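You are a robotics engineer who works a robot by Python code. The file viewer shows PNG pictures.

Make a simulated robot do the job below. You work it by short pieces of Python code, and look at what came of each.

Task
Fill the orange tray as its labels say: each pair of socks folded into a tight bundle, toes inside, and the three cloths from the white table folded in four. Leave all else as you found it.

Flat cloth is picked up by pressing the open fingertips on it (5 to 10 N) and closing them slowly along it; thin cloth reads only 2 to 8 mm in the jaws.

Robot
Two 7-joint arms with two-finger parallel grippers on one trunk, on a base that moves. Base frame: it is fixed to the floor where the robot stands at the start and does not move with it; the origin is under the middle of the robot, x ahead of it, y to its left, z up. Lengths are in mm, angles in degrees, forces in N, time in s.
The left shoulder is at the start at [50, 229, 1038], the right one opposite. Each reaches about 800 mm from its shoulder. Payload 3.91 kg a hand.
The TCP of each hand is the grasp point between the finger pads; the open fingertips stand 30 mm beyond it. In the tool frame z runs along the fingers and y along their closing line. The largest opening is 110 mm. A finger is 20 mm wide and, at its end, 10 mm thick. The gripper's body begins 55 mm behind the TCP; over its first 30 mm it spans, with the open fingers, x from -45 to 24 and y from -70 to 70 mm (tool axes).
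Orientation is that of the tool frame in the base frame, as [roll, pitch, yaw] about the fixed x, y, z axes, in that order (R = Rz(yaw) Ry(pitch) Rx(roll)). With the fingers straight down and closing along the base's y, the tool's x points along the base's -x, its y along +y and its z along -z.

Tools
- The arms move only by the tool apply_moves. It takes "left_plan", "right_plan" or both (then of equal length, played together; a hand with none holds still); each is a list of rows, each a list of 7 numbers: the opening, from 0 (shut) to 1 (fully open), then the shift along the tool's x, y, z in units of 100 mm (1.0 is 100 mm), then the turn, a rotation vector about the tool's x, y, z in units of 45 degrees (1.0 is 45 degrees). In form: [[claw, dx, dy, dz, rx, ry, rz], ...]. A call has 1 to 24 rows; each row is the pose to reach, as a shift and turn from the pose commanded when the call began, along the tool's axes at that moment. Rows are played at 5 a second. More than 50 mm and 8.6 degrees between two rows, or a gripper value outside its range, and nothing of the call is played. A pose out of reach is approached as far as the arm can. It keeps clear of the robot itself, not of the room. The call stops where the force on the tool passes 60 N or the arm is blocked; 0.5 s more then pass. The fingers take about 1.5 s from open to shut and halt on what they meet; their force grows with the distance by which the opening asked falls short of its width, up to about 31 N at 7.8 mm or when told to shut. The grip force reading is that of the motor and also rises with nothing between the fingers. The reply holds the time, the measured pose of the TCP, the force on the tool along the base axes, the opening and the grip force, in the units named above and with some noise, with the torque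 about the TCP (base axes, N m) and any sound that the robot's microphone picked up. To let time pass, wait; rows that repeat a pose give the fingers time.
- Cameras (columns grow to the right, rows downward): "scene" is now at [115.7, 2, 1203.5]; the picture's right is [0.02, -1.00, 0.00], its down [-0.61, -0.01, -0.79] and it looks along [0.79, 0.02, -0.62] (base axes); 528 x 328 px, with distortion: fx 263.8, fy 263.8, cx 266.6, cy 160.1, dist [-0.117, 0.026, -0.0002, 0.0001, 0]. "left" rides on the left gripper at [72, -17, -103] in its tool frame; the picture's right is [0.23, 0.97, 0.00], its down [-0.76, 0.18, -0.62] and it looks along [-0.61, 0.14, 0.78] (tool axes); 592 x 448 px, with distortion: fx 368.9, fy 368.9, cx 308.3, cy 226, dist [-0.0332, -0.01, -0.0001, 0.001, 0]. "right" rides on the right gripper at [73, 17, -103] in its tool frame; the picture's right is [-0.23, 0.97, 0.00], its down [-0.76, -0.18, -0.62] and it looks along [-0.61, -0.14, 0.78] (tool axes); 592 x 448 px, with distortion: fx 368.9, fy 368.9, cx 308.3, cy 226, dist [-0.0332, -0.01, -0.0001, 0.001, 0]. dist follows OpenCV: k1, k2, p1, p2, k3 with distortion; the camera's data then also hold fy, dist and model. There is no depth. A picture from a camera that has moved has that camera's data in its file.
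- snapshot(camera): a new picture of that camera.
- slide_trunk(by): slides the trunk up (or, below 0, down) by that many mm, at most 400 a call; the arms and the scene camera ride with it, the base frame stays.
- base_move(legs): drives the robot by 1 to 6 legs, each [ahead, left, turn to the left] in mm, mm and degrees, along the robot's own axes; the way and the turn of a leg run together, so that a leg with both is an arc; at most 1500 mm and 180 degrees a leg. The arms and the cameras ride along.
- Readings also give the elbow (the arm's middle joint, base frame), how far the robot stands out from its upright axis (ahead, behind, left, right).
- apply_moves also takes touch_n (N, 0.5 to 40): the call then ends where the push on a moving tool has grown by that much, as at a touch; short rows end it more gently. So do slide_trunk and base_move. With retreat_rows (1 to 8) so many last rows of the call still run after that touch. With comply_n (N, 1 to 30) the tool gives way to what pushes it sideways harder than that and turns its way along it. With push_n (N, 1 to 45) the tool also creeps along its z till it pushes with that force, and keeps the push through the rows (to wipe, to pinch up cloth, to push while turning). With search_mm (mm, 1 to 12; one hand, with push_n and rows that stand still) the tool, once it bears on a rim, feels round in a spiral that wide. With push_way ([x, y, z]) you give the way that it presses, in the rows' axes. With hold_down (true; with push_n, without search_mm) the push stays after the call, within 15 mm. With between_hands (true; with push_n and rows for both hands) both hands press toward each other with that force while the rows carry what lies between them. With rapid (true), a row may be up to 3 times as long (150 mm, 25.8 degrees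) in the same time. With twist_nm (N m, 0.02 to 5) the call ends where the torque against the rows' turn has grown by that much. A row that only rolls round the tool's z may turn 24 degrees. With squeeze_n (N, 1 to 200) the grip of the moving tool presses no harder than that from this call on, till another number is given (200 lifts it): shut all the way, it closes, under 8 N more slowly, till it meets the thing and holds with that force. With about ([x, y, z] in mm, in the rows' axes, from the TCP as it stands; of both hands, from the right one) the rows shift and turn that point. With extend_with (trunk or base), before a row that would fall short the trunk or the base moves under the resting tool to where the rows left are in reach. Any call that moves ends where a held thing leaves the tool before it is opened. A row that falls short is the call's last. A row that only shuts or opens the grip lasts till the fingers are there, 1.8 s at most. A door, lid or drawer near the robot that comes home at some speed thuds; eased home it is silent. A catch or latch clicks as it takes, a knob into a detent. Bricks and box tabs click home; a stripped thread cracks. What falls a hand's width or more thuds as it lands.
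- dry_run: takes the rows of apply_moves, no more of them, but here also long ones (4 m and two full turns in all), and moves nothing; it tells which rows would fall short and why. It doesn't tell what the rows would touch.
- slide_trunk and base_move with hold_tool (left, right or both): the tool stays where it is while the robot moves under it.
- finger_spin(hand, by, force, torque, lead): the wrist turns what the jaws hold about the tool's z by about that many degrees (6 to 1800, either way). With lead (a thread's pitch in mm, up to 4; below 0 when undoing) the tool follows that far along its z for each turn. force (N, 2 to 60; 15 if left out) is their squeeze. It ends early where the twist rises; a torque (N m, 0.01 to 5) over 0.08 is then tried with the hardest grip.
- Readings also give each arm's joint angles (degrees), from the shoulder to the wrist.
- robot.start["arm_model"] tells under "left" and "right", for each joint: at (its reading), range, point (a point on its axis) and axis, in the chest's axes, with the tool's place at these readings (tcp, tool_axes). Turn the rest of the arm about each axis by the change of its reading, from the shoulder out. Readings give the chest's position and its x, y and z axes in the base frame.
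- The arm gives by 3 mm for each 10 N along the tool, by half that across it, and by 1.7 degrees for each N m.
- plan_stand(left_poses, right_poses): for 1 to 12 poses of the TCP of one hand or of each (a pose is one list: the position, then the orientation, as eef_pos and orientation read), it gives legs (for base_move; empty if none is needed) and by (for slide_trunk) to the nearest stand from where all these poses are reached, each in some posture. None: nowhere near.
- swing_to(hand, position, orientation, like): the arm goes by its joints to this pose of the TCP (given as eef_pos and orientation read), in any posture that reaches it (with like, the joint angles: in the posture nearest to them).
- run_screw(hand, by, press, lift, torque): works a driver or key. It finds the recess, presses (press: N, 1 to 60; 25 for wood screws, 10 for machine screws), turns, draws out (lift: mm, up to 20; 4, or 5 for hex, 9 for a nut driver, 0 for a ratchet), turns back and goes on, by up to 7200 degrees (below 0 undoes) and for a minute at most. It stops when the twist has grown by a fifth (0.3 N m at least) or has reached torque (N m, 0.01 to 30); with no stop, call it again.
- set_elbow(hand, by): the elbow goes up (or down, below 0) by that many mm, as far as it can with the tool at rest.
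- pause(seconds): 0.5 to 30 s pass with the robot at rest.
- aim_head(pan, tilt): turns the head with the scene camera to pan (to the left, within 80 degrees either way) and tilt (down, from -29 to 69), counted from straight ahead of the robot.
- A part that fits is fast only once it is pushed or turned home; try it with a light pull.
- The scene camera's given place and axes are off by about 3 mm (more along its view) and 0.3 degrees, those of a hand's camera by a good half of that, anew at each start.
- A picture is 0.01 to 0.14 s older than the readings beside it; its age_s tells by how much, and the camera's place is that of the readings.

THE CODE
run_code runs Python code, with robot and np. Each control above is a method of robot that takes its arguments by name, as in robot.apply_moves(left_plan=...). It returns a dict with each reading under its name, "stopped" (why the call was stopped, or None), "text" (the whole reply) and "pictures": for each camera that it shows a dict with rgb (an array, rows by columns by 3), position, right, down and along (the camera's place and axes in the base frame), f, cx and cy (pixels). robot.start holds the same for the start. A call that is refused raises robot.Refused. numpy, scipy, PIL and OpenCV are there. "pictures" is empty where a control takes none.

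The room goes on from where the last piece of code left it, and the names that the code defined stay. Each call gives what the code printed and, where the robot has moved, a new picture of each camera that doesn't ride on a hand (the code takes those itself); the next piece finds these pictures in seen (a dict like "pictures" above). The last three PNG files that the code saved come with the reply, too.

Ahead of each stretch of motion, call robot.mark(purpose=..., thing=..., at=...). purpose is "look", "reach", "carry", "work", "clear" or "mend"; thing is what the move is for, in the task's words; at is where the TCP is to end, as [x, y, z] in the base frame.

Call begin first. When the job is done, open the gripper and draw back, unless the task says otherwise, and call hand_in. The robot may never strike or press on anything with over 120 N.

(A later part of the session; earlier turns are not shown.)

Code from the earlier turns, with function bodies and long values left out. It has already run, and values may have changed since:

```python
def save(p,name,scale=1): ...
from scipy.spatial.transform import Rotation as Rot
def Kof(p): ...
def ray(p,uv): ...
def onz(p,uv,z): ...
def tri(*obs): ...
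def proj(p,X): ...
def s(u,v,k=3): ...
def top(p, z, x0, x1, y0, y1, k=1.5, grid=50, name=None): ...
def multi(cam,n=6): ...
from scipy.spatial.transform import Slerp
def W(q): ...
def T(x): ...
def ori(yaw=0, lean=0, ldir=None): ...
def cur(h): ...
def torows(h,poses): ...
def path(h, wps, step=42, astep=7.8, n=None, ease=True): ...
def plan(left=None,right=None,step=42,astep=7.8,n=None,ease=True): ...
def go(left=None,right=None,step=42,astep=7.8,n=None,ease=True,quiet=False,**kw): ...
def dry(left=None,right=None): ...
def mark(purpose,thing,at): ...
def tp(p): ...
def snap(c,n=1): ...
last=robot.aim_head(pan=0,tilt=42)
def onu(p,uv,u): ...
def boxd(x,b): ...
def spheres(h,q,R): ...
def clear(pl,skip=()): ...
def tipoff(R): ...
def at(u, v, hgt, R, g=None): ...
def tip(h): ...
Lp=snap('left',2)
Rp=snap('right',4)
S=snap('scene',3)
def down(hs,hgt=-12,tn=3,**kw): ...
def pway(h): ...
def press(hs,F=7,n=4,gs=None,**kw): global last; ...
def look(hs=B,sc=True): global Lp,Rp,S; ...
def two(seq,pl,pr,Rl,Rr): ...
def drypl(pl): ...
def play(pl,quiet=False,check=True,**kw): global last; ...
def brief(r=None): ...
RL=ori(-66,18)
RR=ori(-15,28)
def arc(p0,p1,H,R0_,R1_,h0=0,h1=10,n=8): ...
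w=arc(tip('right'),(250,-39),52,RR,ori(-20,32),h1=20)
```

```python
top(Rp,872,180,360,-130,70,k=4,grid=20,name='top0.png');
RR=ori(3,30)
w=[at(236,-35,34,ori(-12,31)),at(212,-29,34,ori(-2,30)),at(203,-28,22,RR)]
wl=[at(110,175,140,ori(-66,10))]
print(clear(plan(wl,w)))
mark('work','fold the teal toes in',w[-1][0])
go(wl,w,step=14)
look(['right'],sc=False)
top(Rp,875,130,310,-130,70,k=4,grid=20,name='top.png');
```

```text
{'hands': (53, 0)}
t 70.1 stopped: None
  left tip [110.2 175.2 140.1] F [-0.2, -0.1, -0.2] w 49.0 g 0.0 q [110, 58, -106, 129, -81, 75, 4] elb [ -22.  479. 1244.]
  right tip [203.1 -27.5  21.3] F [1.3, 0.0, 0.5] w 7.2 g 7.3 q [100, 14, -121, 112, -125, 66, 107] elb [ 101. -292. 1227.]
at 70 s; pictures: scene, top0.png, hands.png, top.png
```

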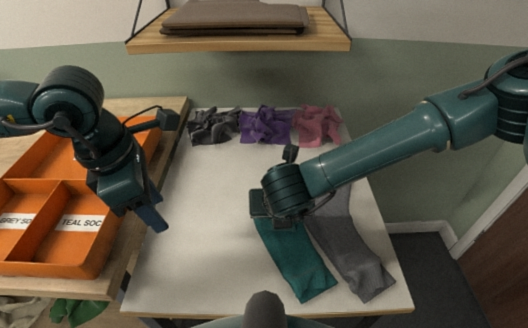

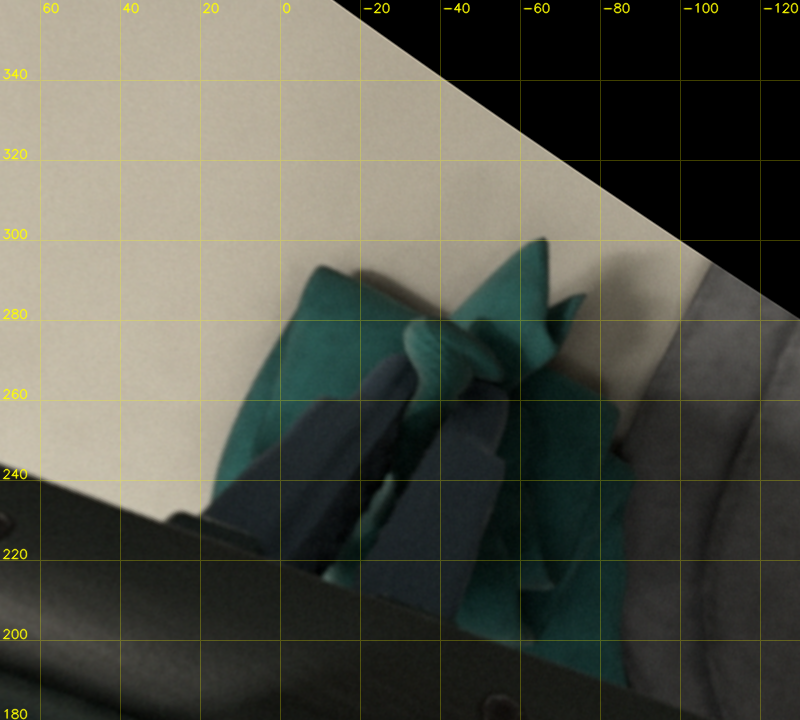

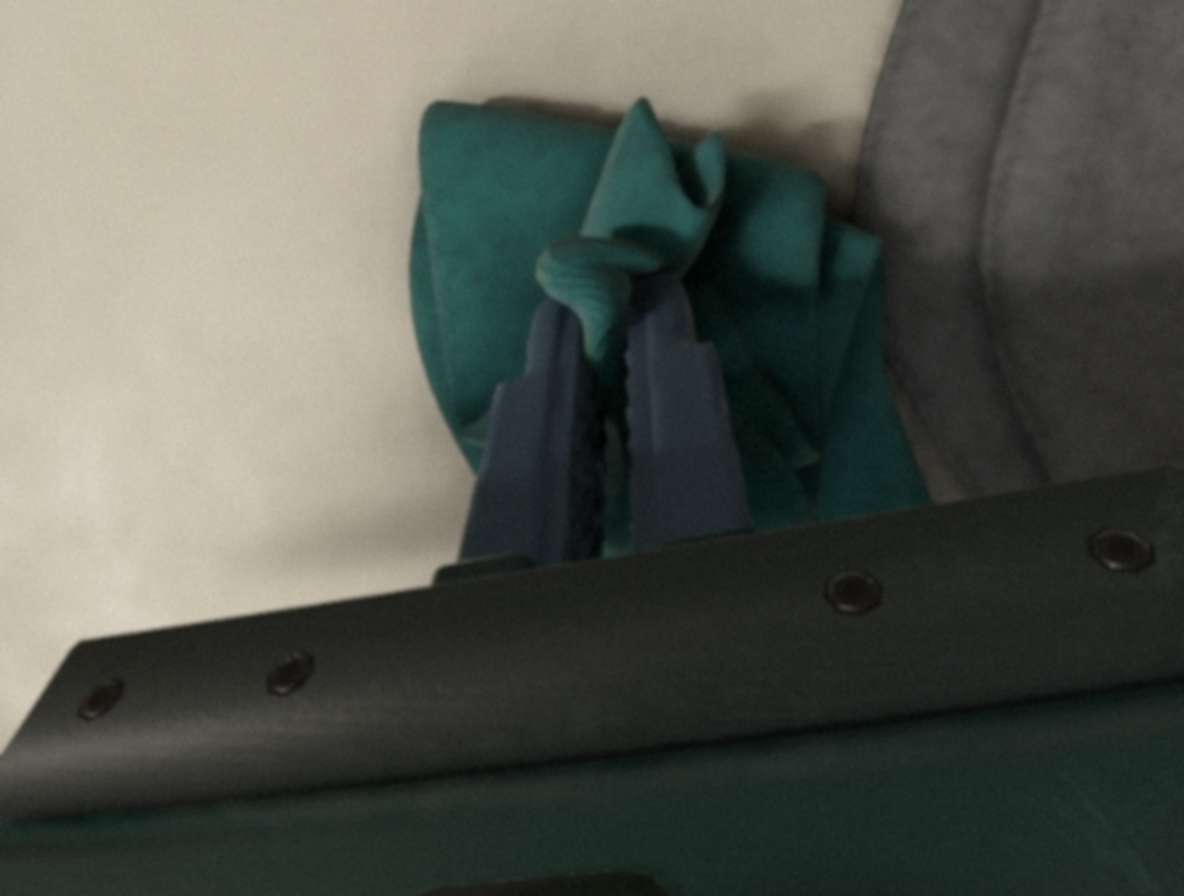

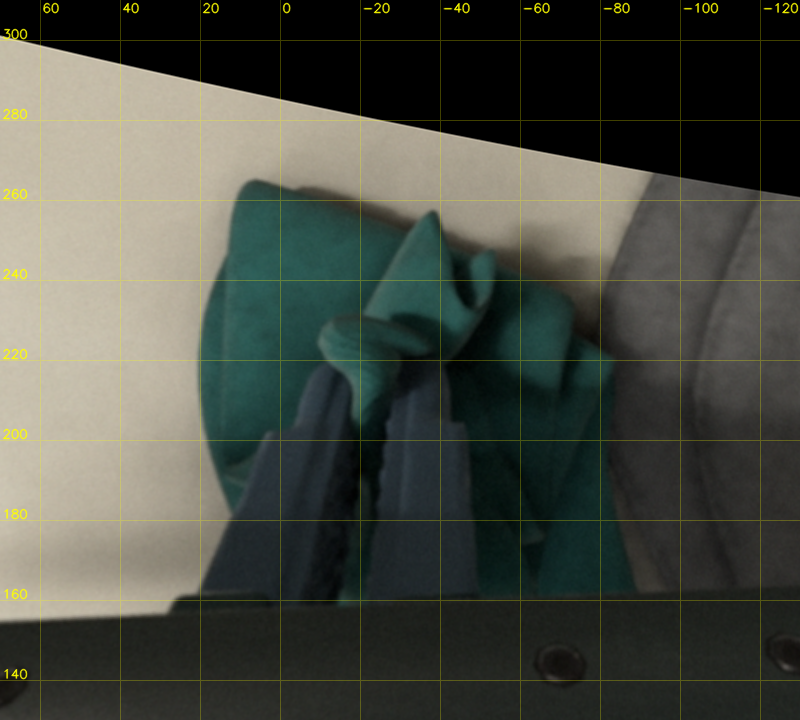

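```python
RR=ori(80,18)
w=[at(203,-34,33,ori(35,25)),at(203,-46,30,ori(70,20)),at(203,-48,17,RR)]
print(clear(plan(None,w)))
mark('work','tuck the teal toes in',w[-1][0])
go(None,w,step=14)
look(['right'],sc=False)
top(Rp,875,130,310,-130,70,k=4,grid=20,name='top.png');
```

```text
{}
t 73.0 stopped: None
  left tip [110.2 175.1 140. ] F [-0.4, -0.1, -0.1] w 49.0 g 0.0 q [110, 58, -106, 129, -81, 74, 4] elb [ -22.  478. 1245.]
  right tip [202.3 -47.9  17.4] F [0.1, 0.1, 0.6] w 7.2 g 6.4 q [101, 25, -122, 100, -79, 44, -14] elb [  83. -348. 1232.]
at 74 s; pictures: scene, hands.png, top.png
```

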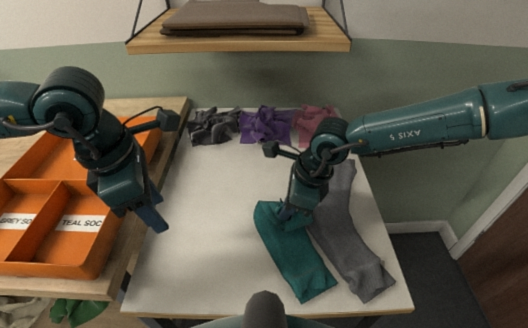

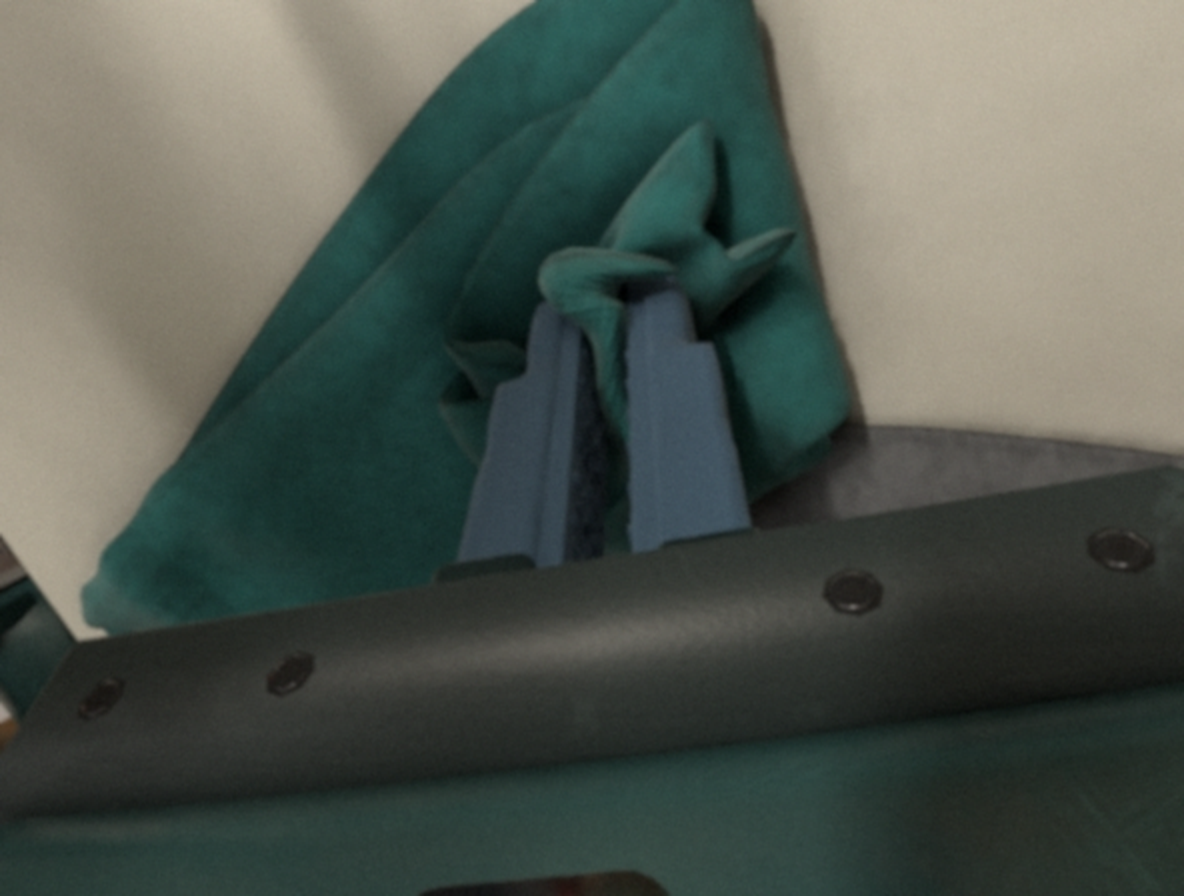

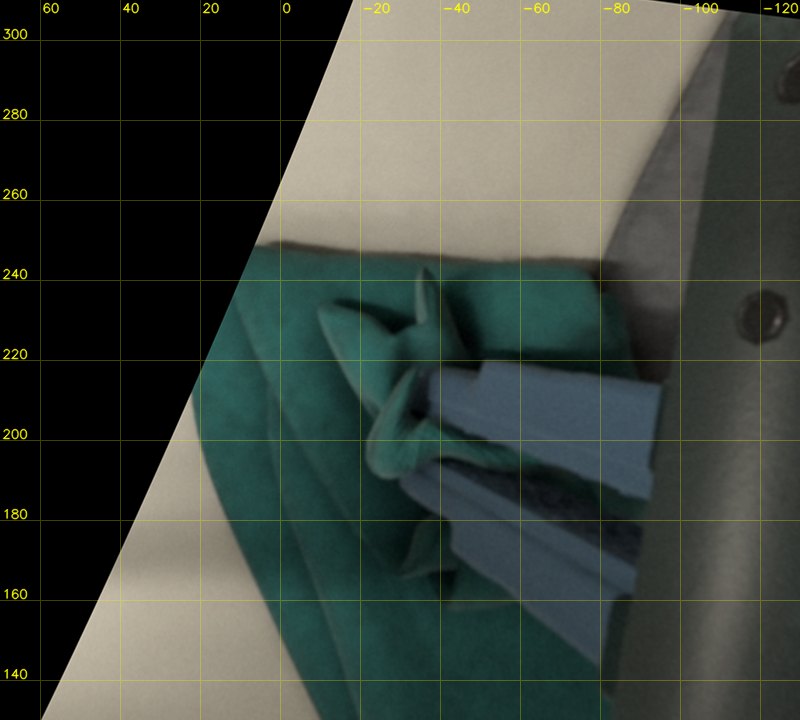

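```python
RR=ori(122,8)
go(None,[at(199,-42,25,ori(100,13)),at(196,-38,22,RR),at(196,-38,16,RR)],step=14,quiet=True)
mark('clear','teal toes',at(196,-38,80,RR)[0])
go(None,[(None,None,.3)],n=1,quiet=True)
RR=ori(0,30)
w=[at(198,-42,60,ori(115,10),.35),at(300,-190,110,ori(30,28),.55),at(350,-200,70,RR,.55)]
print(clear(plan(None,w)))
go(None,w)
look()
top(S,872,0,460,-270,130,k=2.2,grid=50,name='top.png');
```

```text
{'r:shelf': (58, 14)}
t 82.5 stopped: None
  left tip [110.3 175.  139.9] F [-0.2, 0.0, -0.2] w 49.0 g 0.1 q [110, 58, -106, 129, -81, 74, 4] elb [ -22.  478. 1245.]
  right tip [ 350.6 -199.5   69.4] F [1.0, 0.1, 0.1] w 59.7 g 0.0 q [106, 35, -124, 92, -107, 49, 66] elb [  54. -395. 1248.]
at 83 s; pictures: scene, hands.png, scene.png, top.png
```

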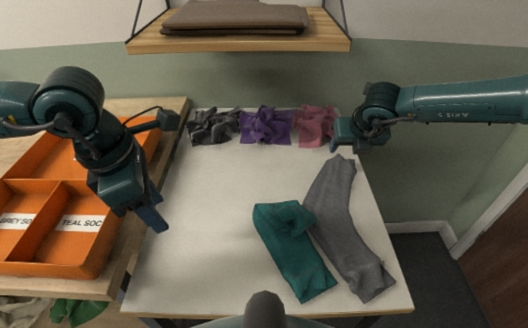

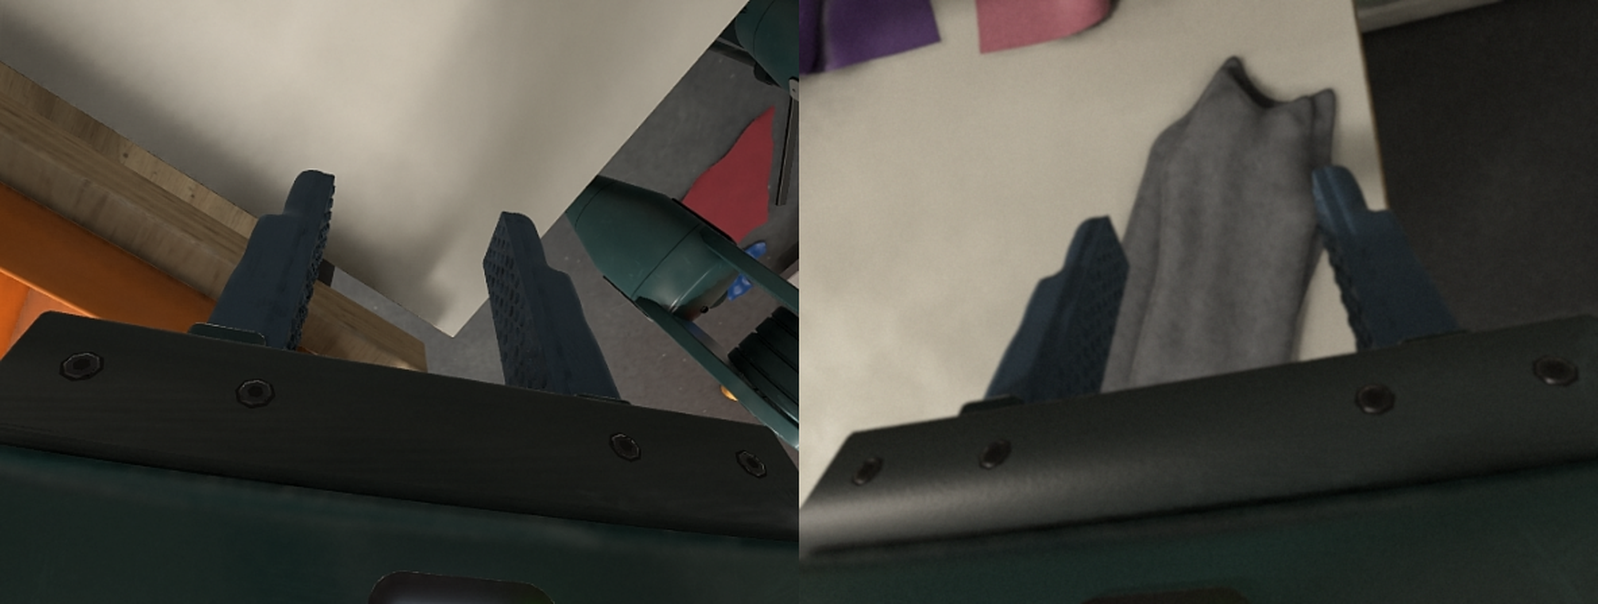

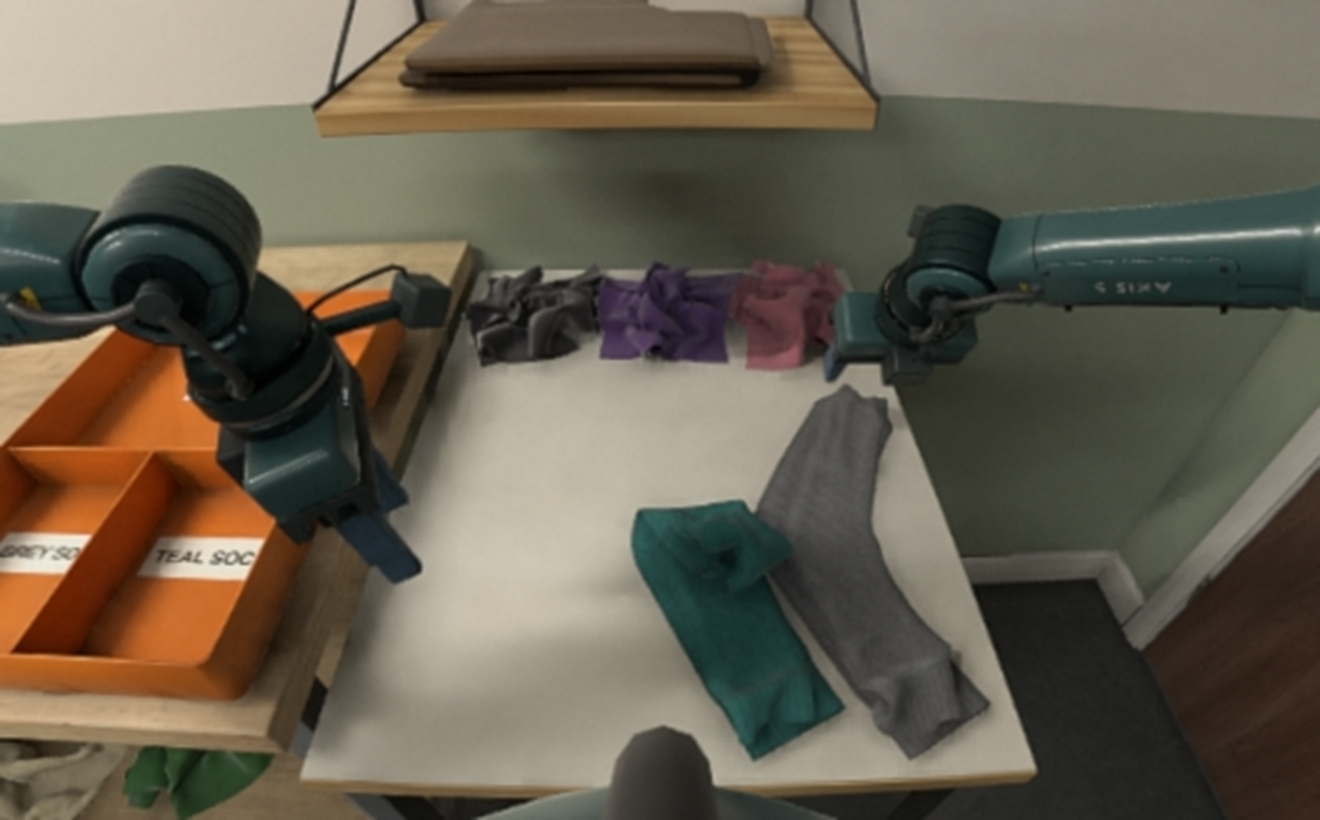

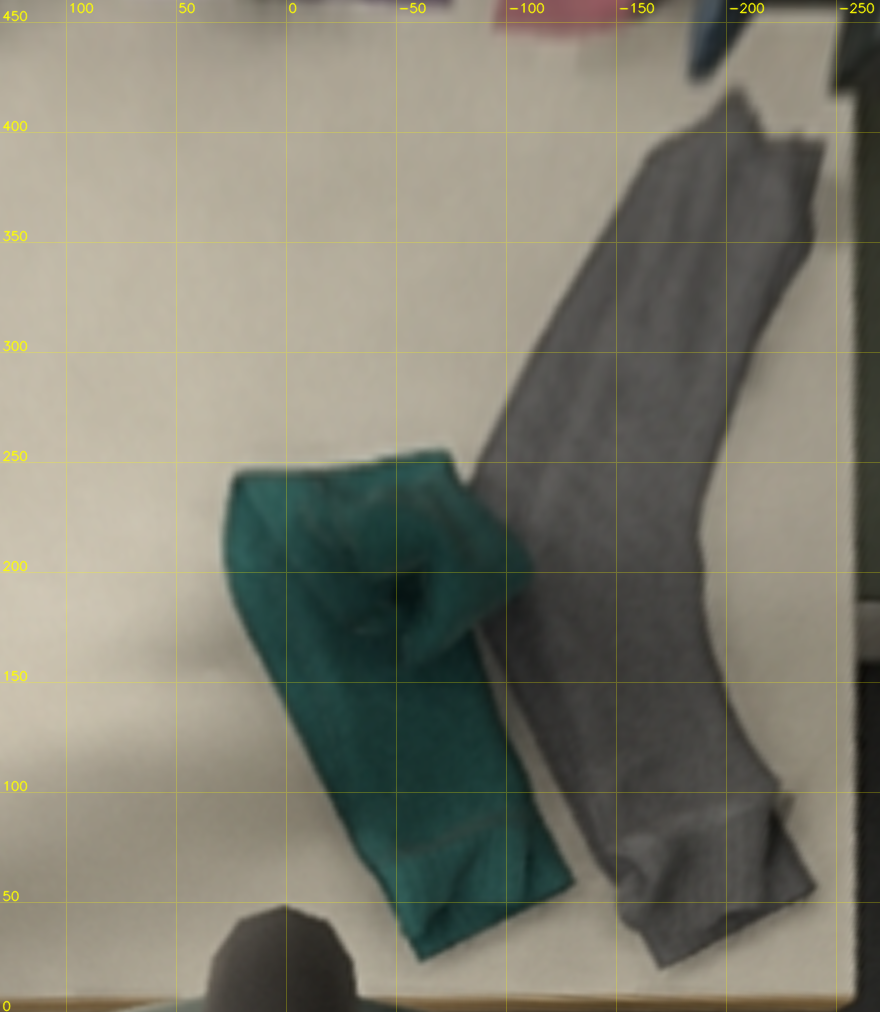

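```python
mark('reach','cuffs of the teal pair',at(58,-84,0,ori(-66,15))[0])
w=[at(135,-35,115,ori(-66,25),.5)]
print(clear(plan(w,None)))
go(w,None)
look(['left'],sc=False)
top(Lp,872,0,300,-180,80,k=3.3,grid=20,name='top.png');
```

```text
{}
t 84.2 stopped: None
  left tip [134.8 -35.  114.9] F [-0.2, 0.2, -0.3] w 55.1 g 0.1 q [100, 25, -102, 118, -98, 57, 30] elb [  89.  339. 1236.]
  right tip [ 350.4 -199.2   69.9] F [1.1, -0.2, 0.2] w 59.7 g 0.1 q [106, 35, -124, 92, -107, 49, 66] elb [  54. -395. 1248.]
at 84 s; pictures: scene, hands.png, top.png
```

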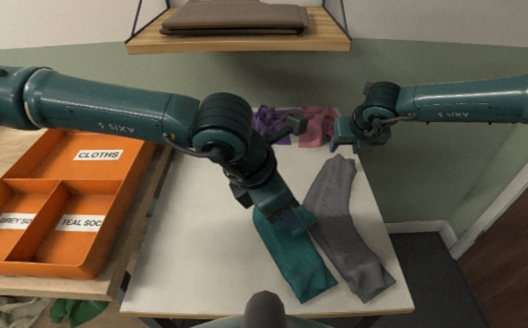

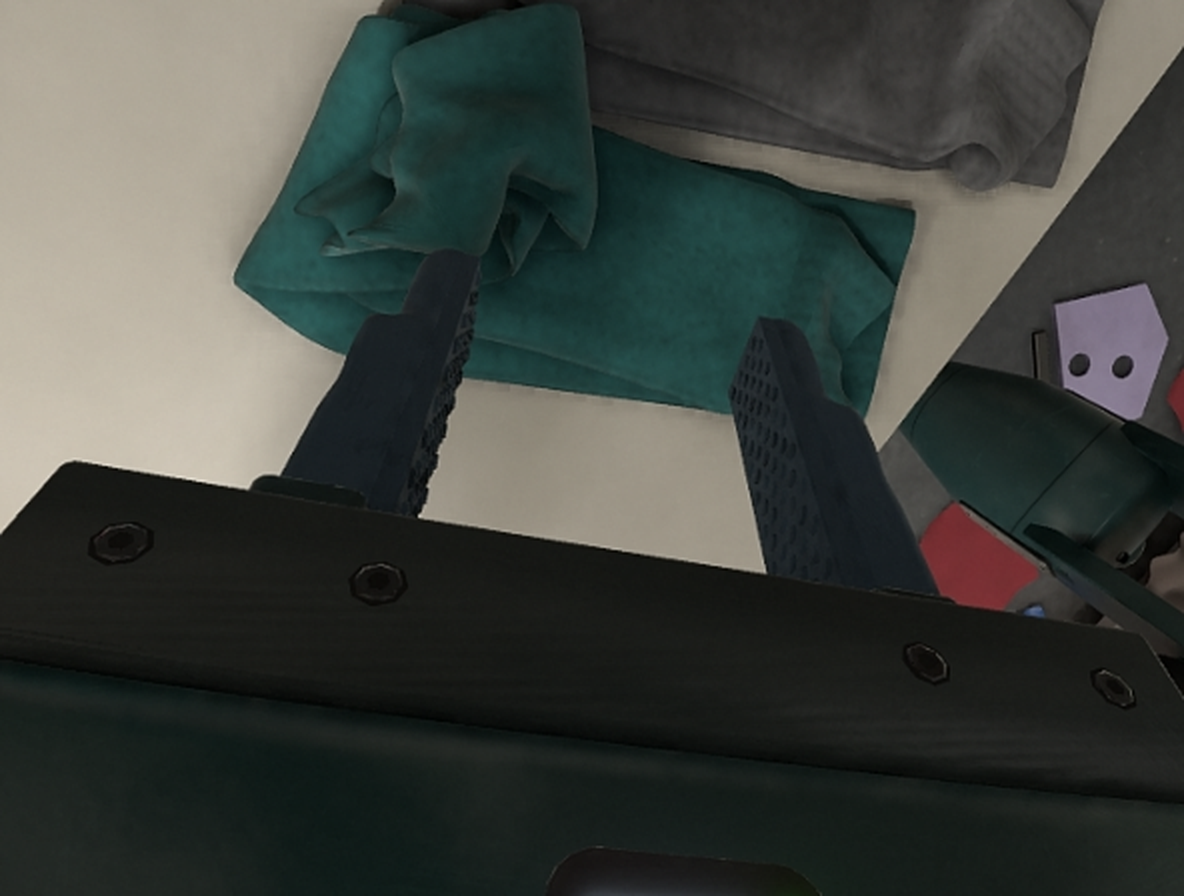

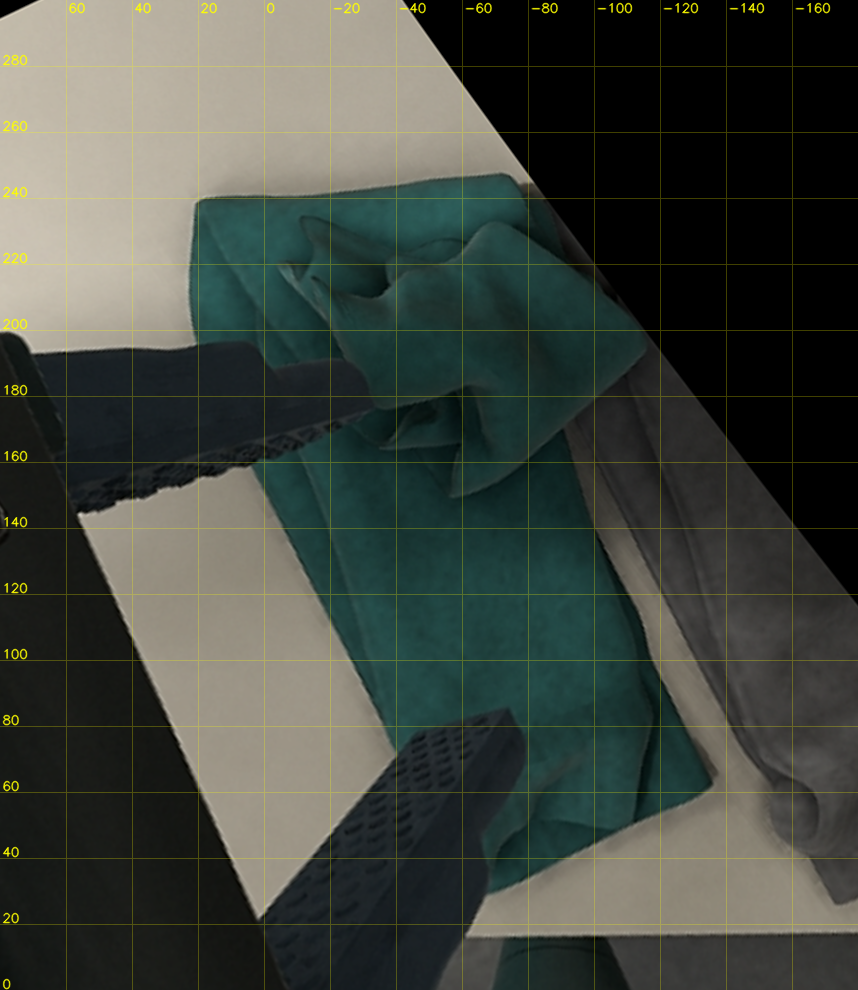

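```python
RL=ori(-65,12)
go([at(75,-84,45,RL,.3),at(68,-89,14,RL,.28)],None,quiet=True)
down(['left'],quiet=True);print(tip('left'))
press(['left'],F=9,gs=[1,1,1,.5,0,0])
look(['left'],sc=False)
```

```text
[ 68.46652969 -90.12736112   2.78959907]
t 93.7 stopped: None
  left tip [ 68.5 -89.5   1.8] F [-0.9, 1.5, 7.9] w 7.2 g 8.7 q [91, 2, -111, 108, -105, 61, 46] elb [ 113.  220. 1186.]
  right tip [ 350.1 -199.5   70.1] F [0.8, 0.0, 0.4] w 59.7 g 0.1 q [106, 35, -124, 92, -107, 49, 66] elb [  54. -395. 1248.]
at 94 s; pictures: scene, hands.png
```

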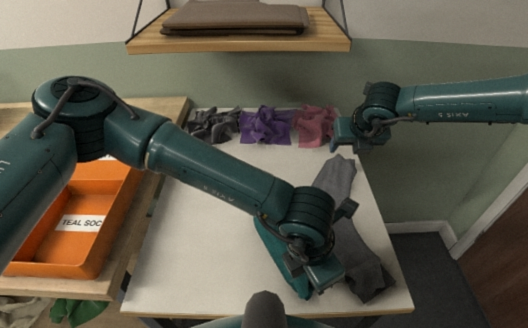

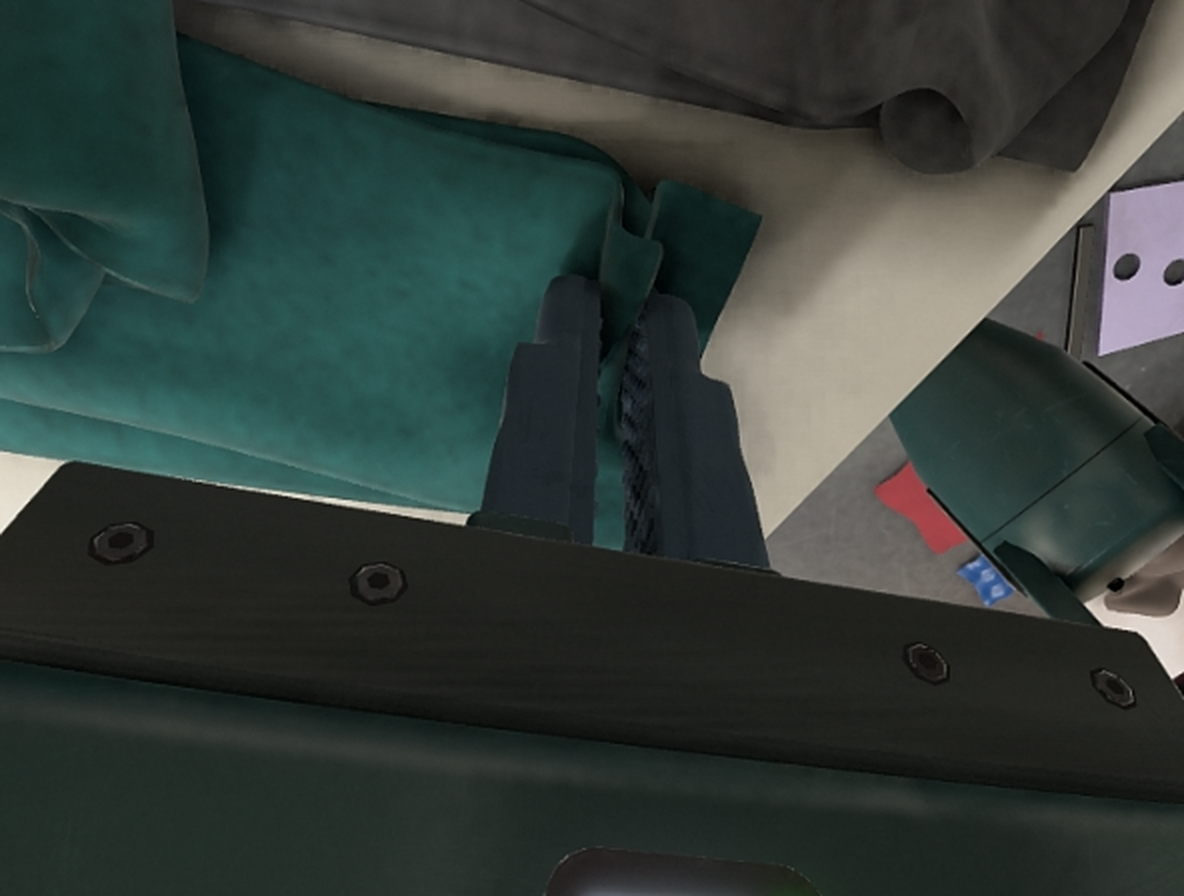

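```python
def tilt(R,ang,ldir):
    a=np.radians(ldir); return Rot.from_rotvec(np.array([np.sin(a),-np.cos(a),0])*np.radians(ang))*R
R1=tilt(ori(-75,15),28,195)
w=arc(tip('left'),(250,-24),70,RL,R1,h1=28)
wr=[at(350,-235,90,RR)]
print(clear(plan(w,None)),clear(plan(w,wr)));print(drypl(plan(w,None)))
```

```text
{'l:shelf': (45, 6), 'l:table': (59, 7), 'hands': (29, 4)} {'l:shelf': (45, 6), 'l:table': (59, 7), 'r:shelf': (67, 0), 'hands': (49, 4)}
every row is in reach
at 94 s; pictures: scene
```

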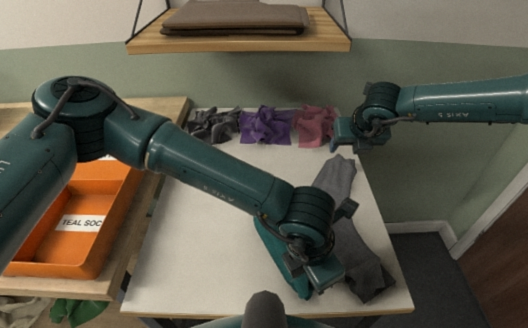

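```python
mark('work','fold the teal cuffs over the toes',w[-1][0])
go(w,None,step=20)
look(['left'])
top(Lp,878,100,330,-160,80,k=3.5,grid=20,name='top.png');
```

```text
t 97.1 stopped: None
  left tip [249.8 -24.6  24.2] F [-0.6, -0.1, 0.4] w 6.8 g 7.5 q [79, 6, -92, 48, -64, 83, -33] elb [ 108.  239. 1128.]
  right tip [ 350.3 -199.5   70. ] F [0.9, 0.0, 0.5] w 59.7 g 0.1 q [106, 35, -124, 92, -107, 49, 66] elb [  54. -395. 1248.]
at 97 s; pictures: scene, hands.png, scene.png, top.png
```

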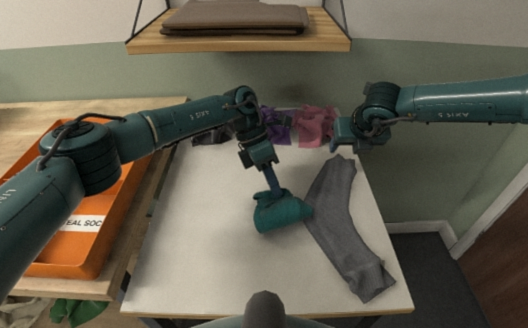

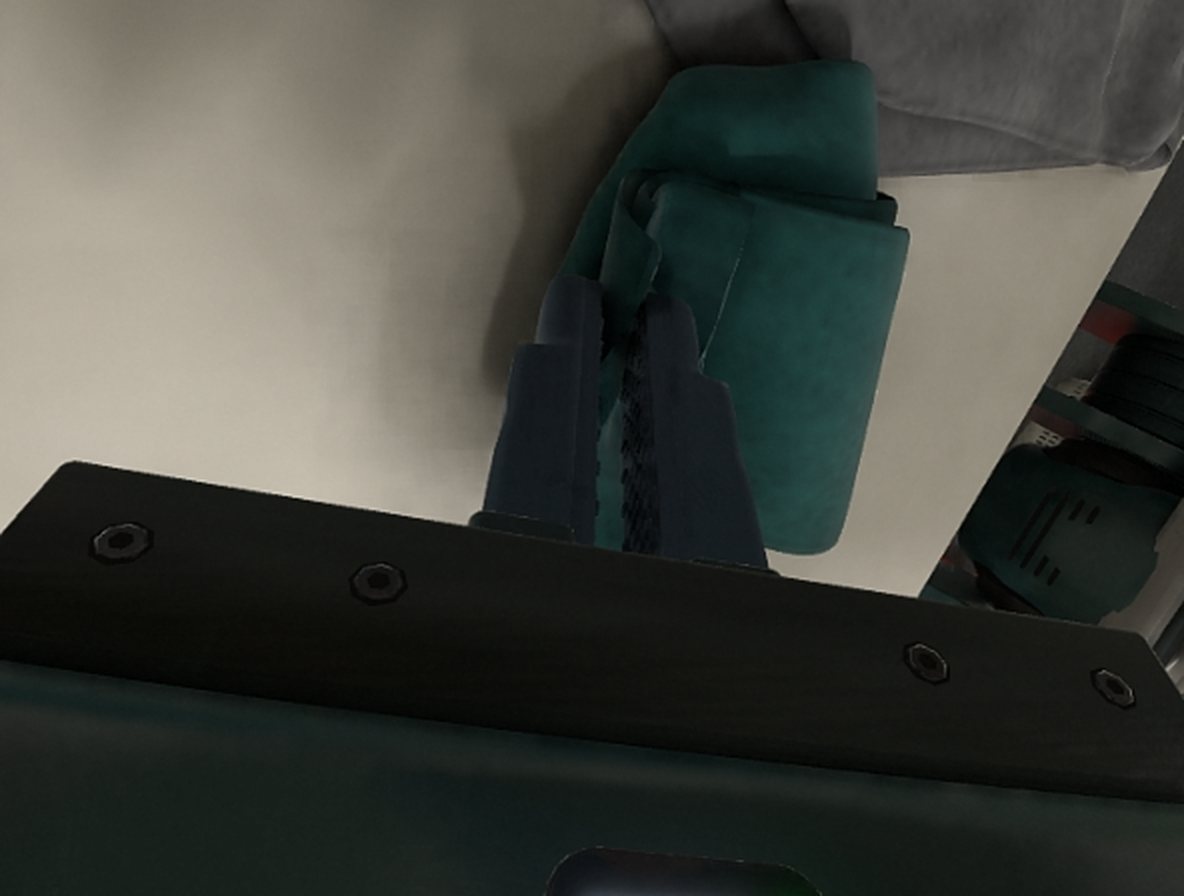

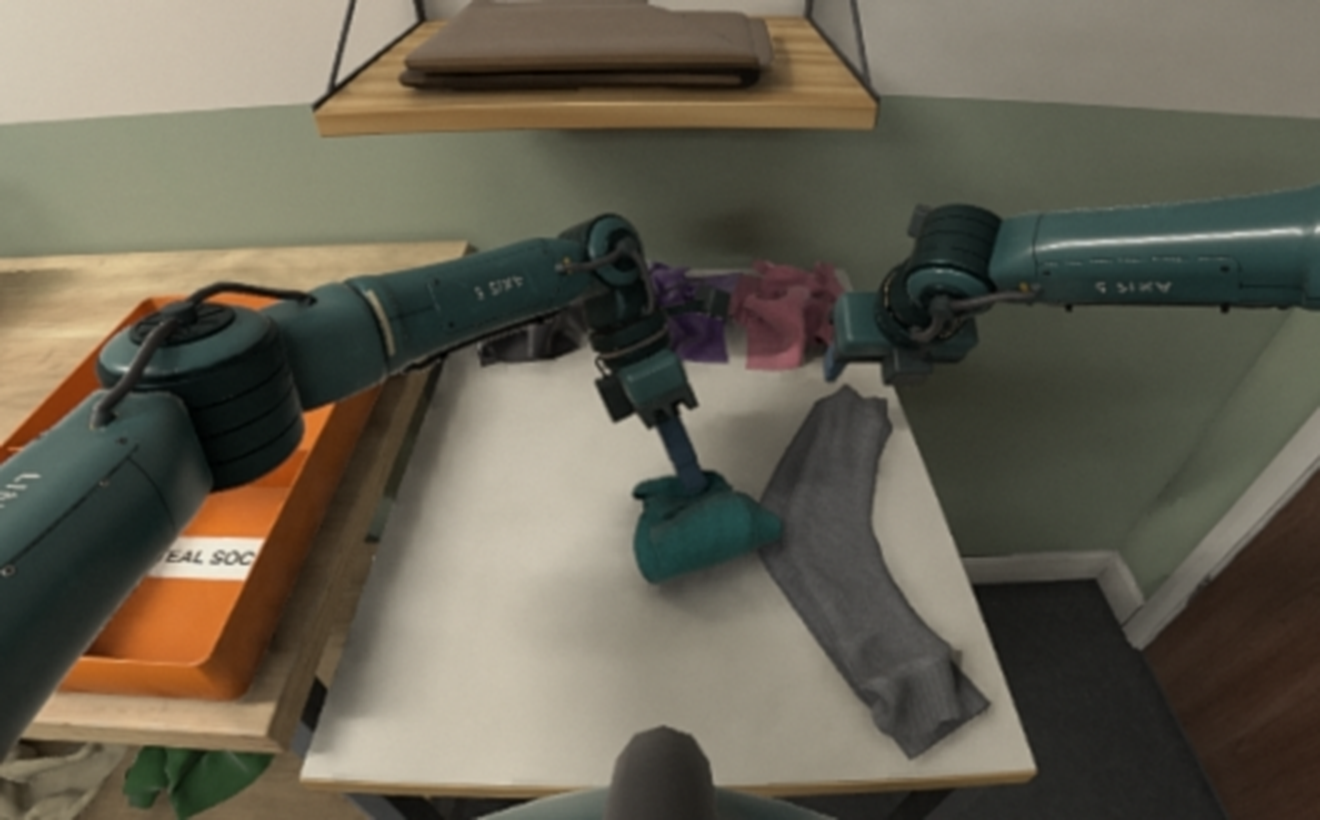

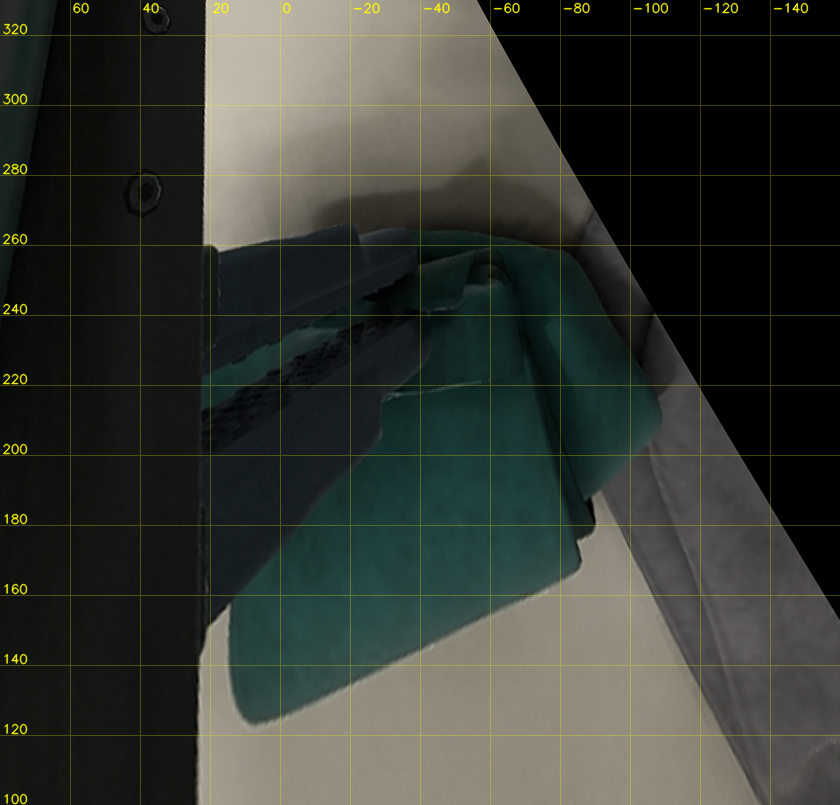

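```python
R1=tilt(ori(-75,22),22,195)
w=[at(266,-23,26,R1),at(277,-22,14,R1)]
print(clear(plan(w,None)))
go(w,None,step=10,quiet=True)
mark('clear','teal cuffs',at(277,-22,70,R1)[0])
go([(None,None,.25)],None,n=1,quiet=True)
w=[at(287,-20,50,R1,.4),at(235,-25,100,ori(-70,25),.95)]
print(clear(plan(w,None)))
go(w,None,step=30)
look(['left'])
top(Lp,880,100,330,-160,80,k=3.5,grid=20,name='top.png');
```

```text
{'l:shelf': (55, 0), 'l:table': (50, 1), 'hands': (66, 0)}
{'l:shelf': (36, 1)}
t 100.6 stopped: None
  left tip [234.4 -25.   99.3] F [-0.4, -0.1, -0.3] w 104.5 g 0.0 q [94, 24, -100, 96, -88, 57, 3] elb [  95.  333. 1206.]
  right tip [ 350.4 -199.7   69.9] F [0.9, 0.1, 0.5] w 59.7 g 0.0 q [106, 35, -124, 92, -107, 49, 66] elb [  54. -396. 1248.]
at 101 s; pictures: scene, hands.png, scene.png, top.png
```

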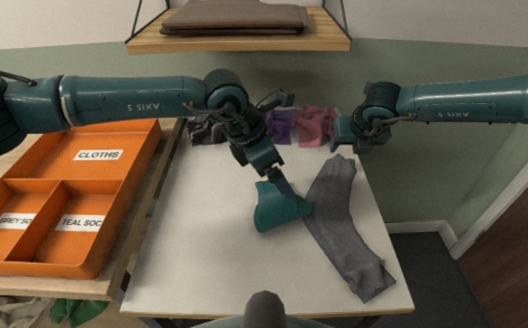

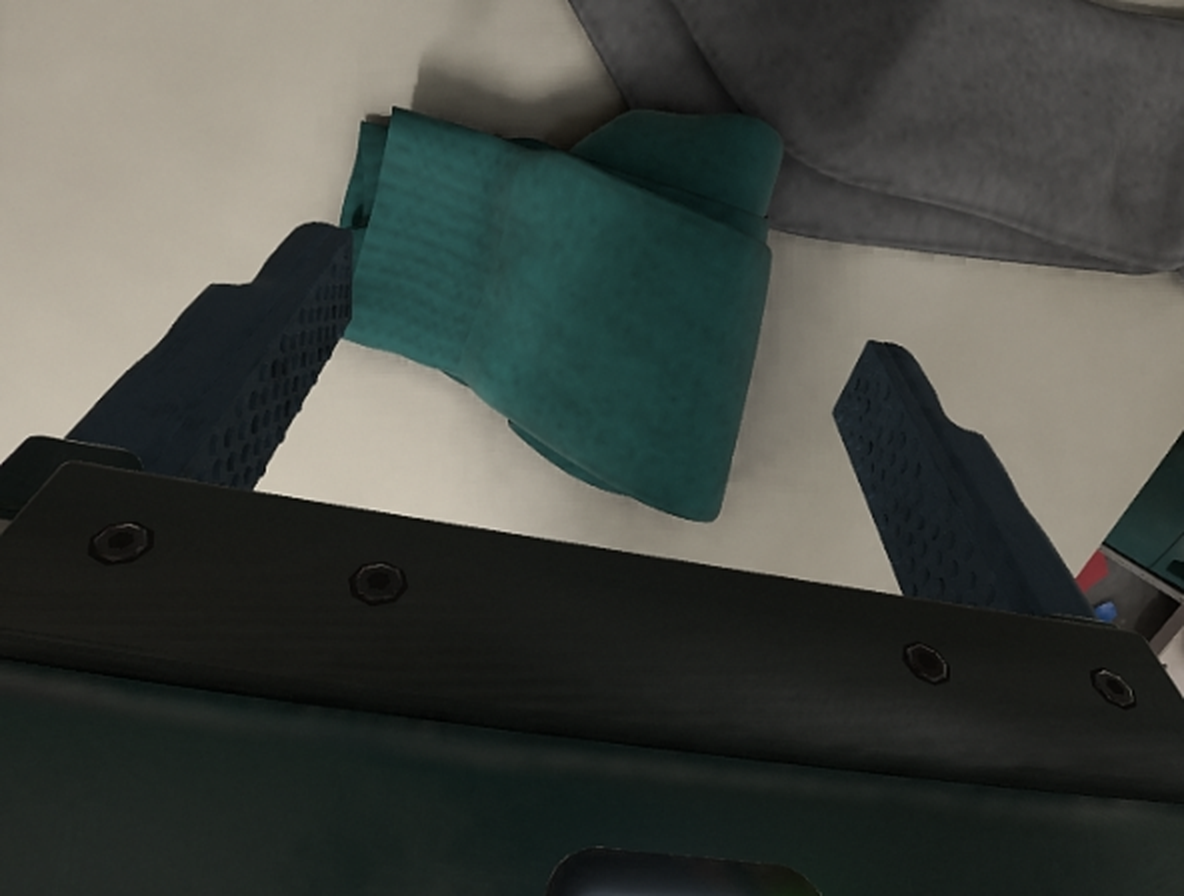

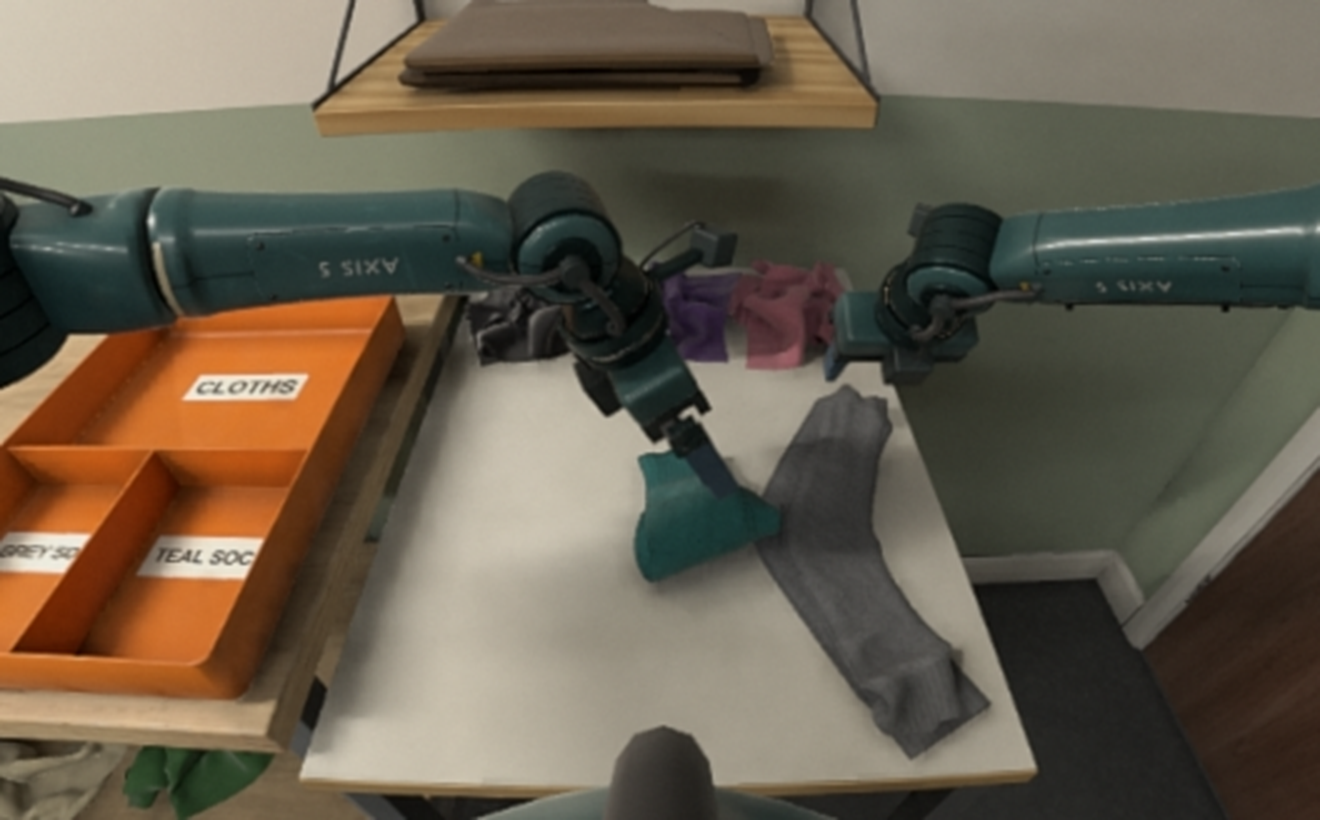

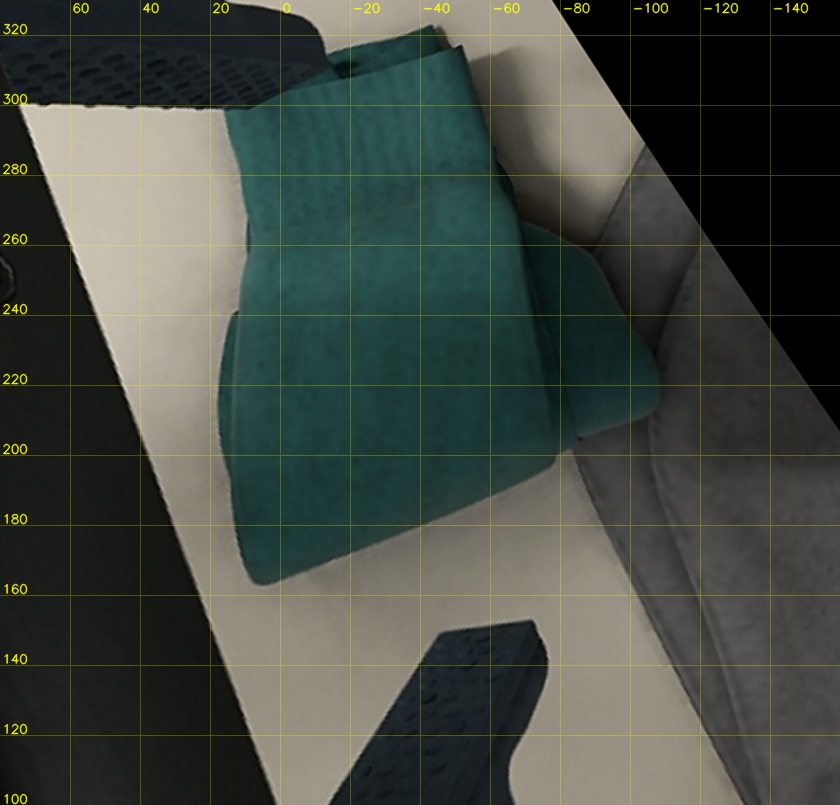

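```python
RL=ori(-75,5)
mark('reach','teal bundle',at(221,-33,3,RL)[0])
go([at(222,-33,50,RL,.97),at(221,-33,14,RL,.97)],None,step=30,quiet=True)
down(['left'],hgt=2,tn=3,quiet=True);print(tip('left'),last['left_force'])
go([(None,None,.45)],None,n=1,quiet=True,squeeze_n=10)
look(['left'],sc=False);brief()
```

```text
[221.26335883 -32.80409554   2.17893157] [-0.5, 0.2, 1.5]
t 107.4 stopped: None
  left tip [221.7 -32.8   2.1] F [-0.1, 0.1, 2.0] w 47.9 g 0.9 q [89, 8, -108, 80, -88, 67, -2] elb [ 113.  250. 1174.]
  right tip [ 350.2 -199.6   70. ] F [0.9, 0.1, 0.5] w 59.7 g 0.0 q [106, 35, -124, 92, -107, 49, 66] elb [  54. -396. 1248.]
at 107 s; pictures: scene, hands.png
```

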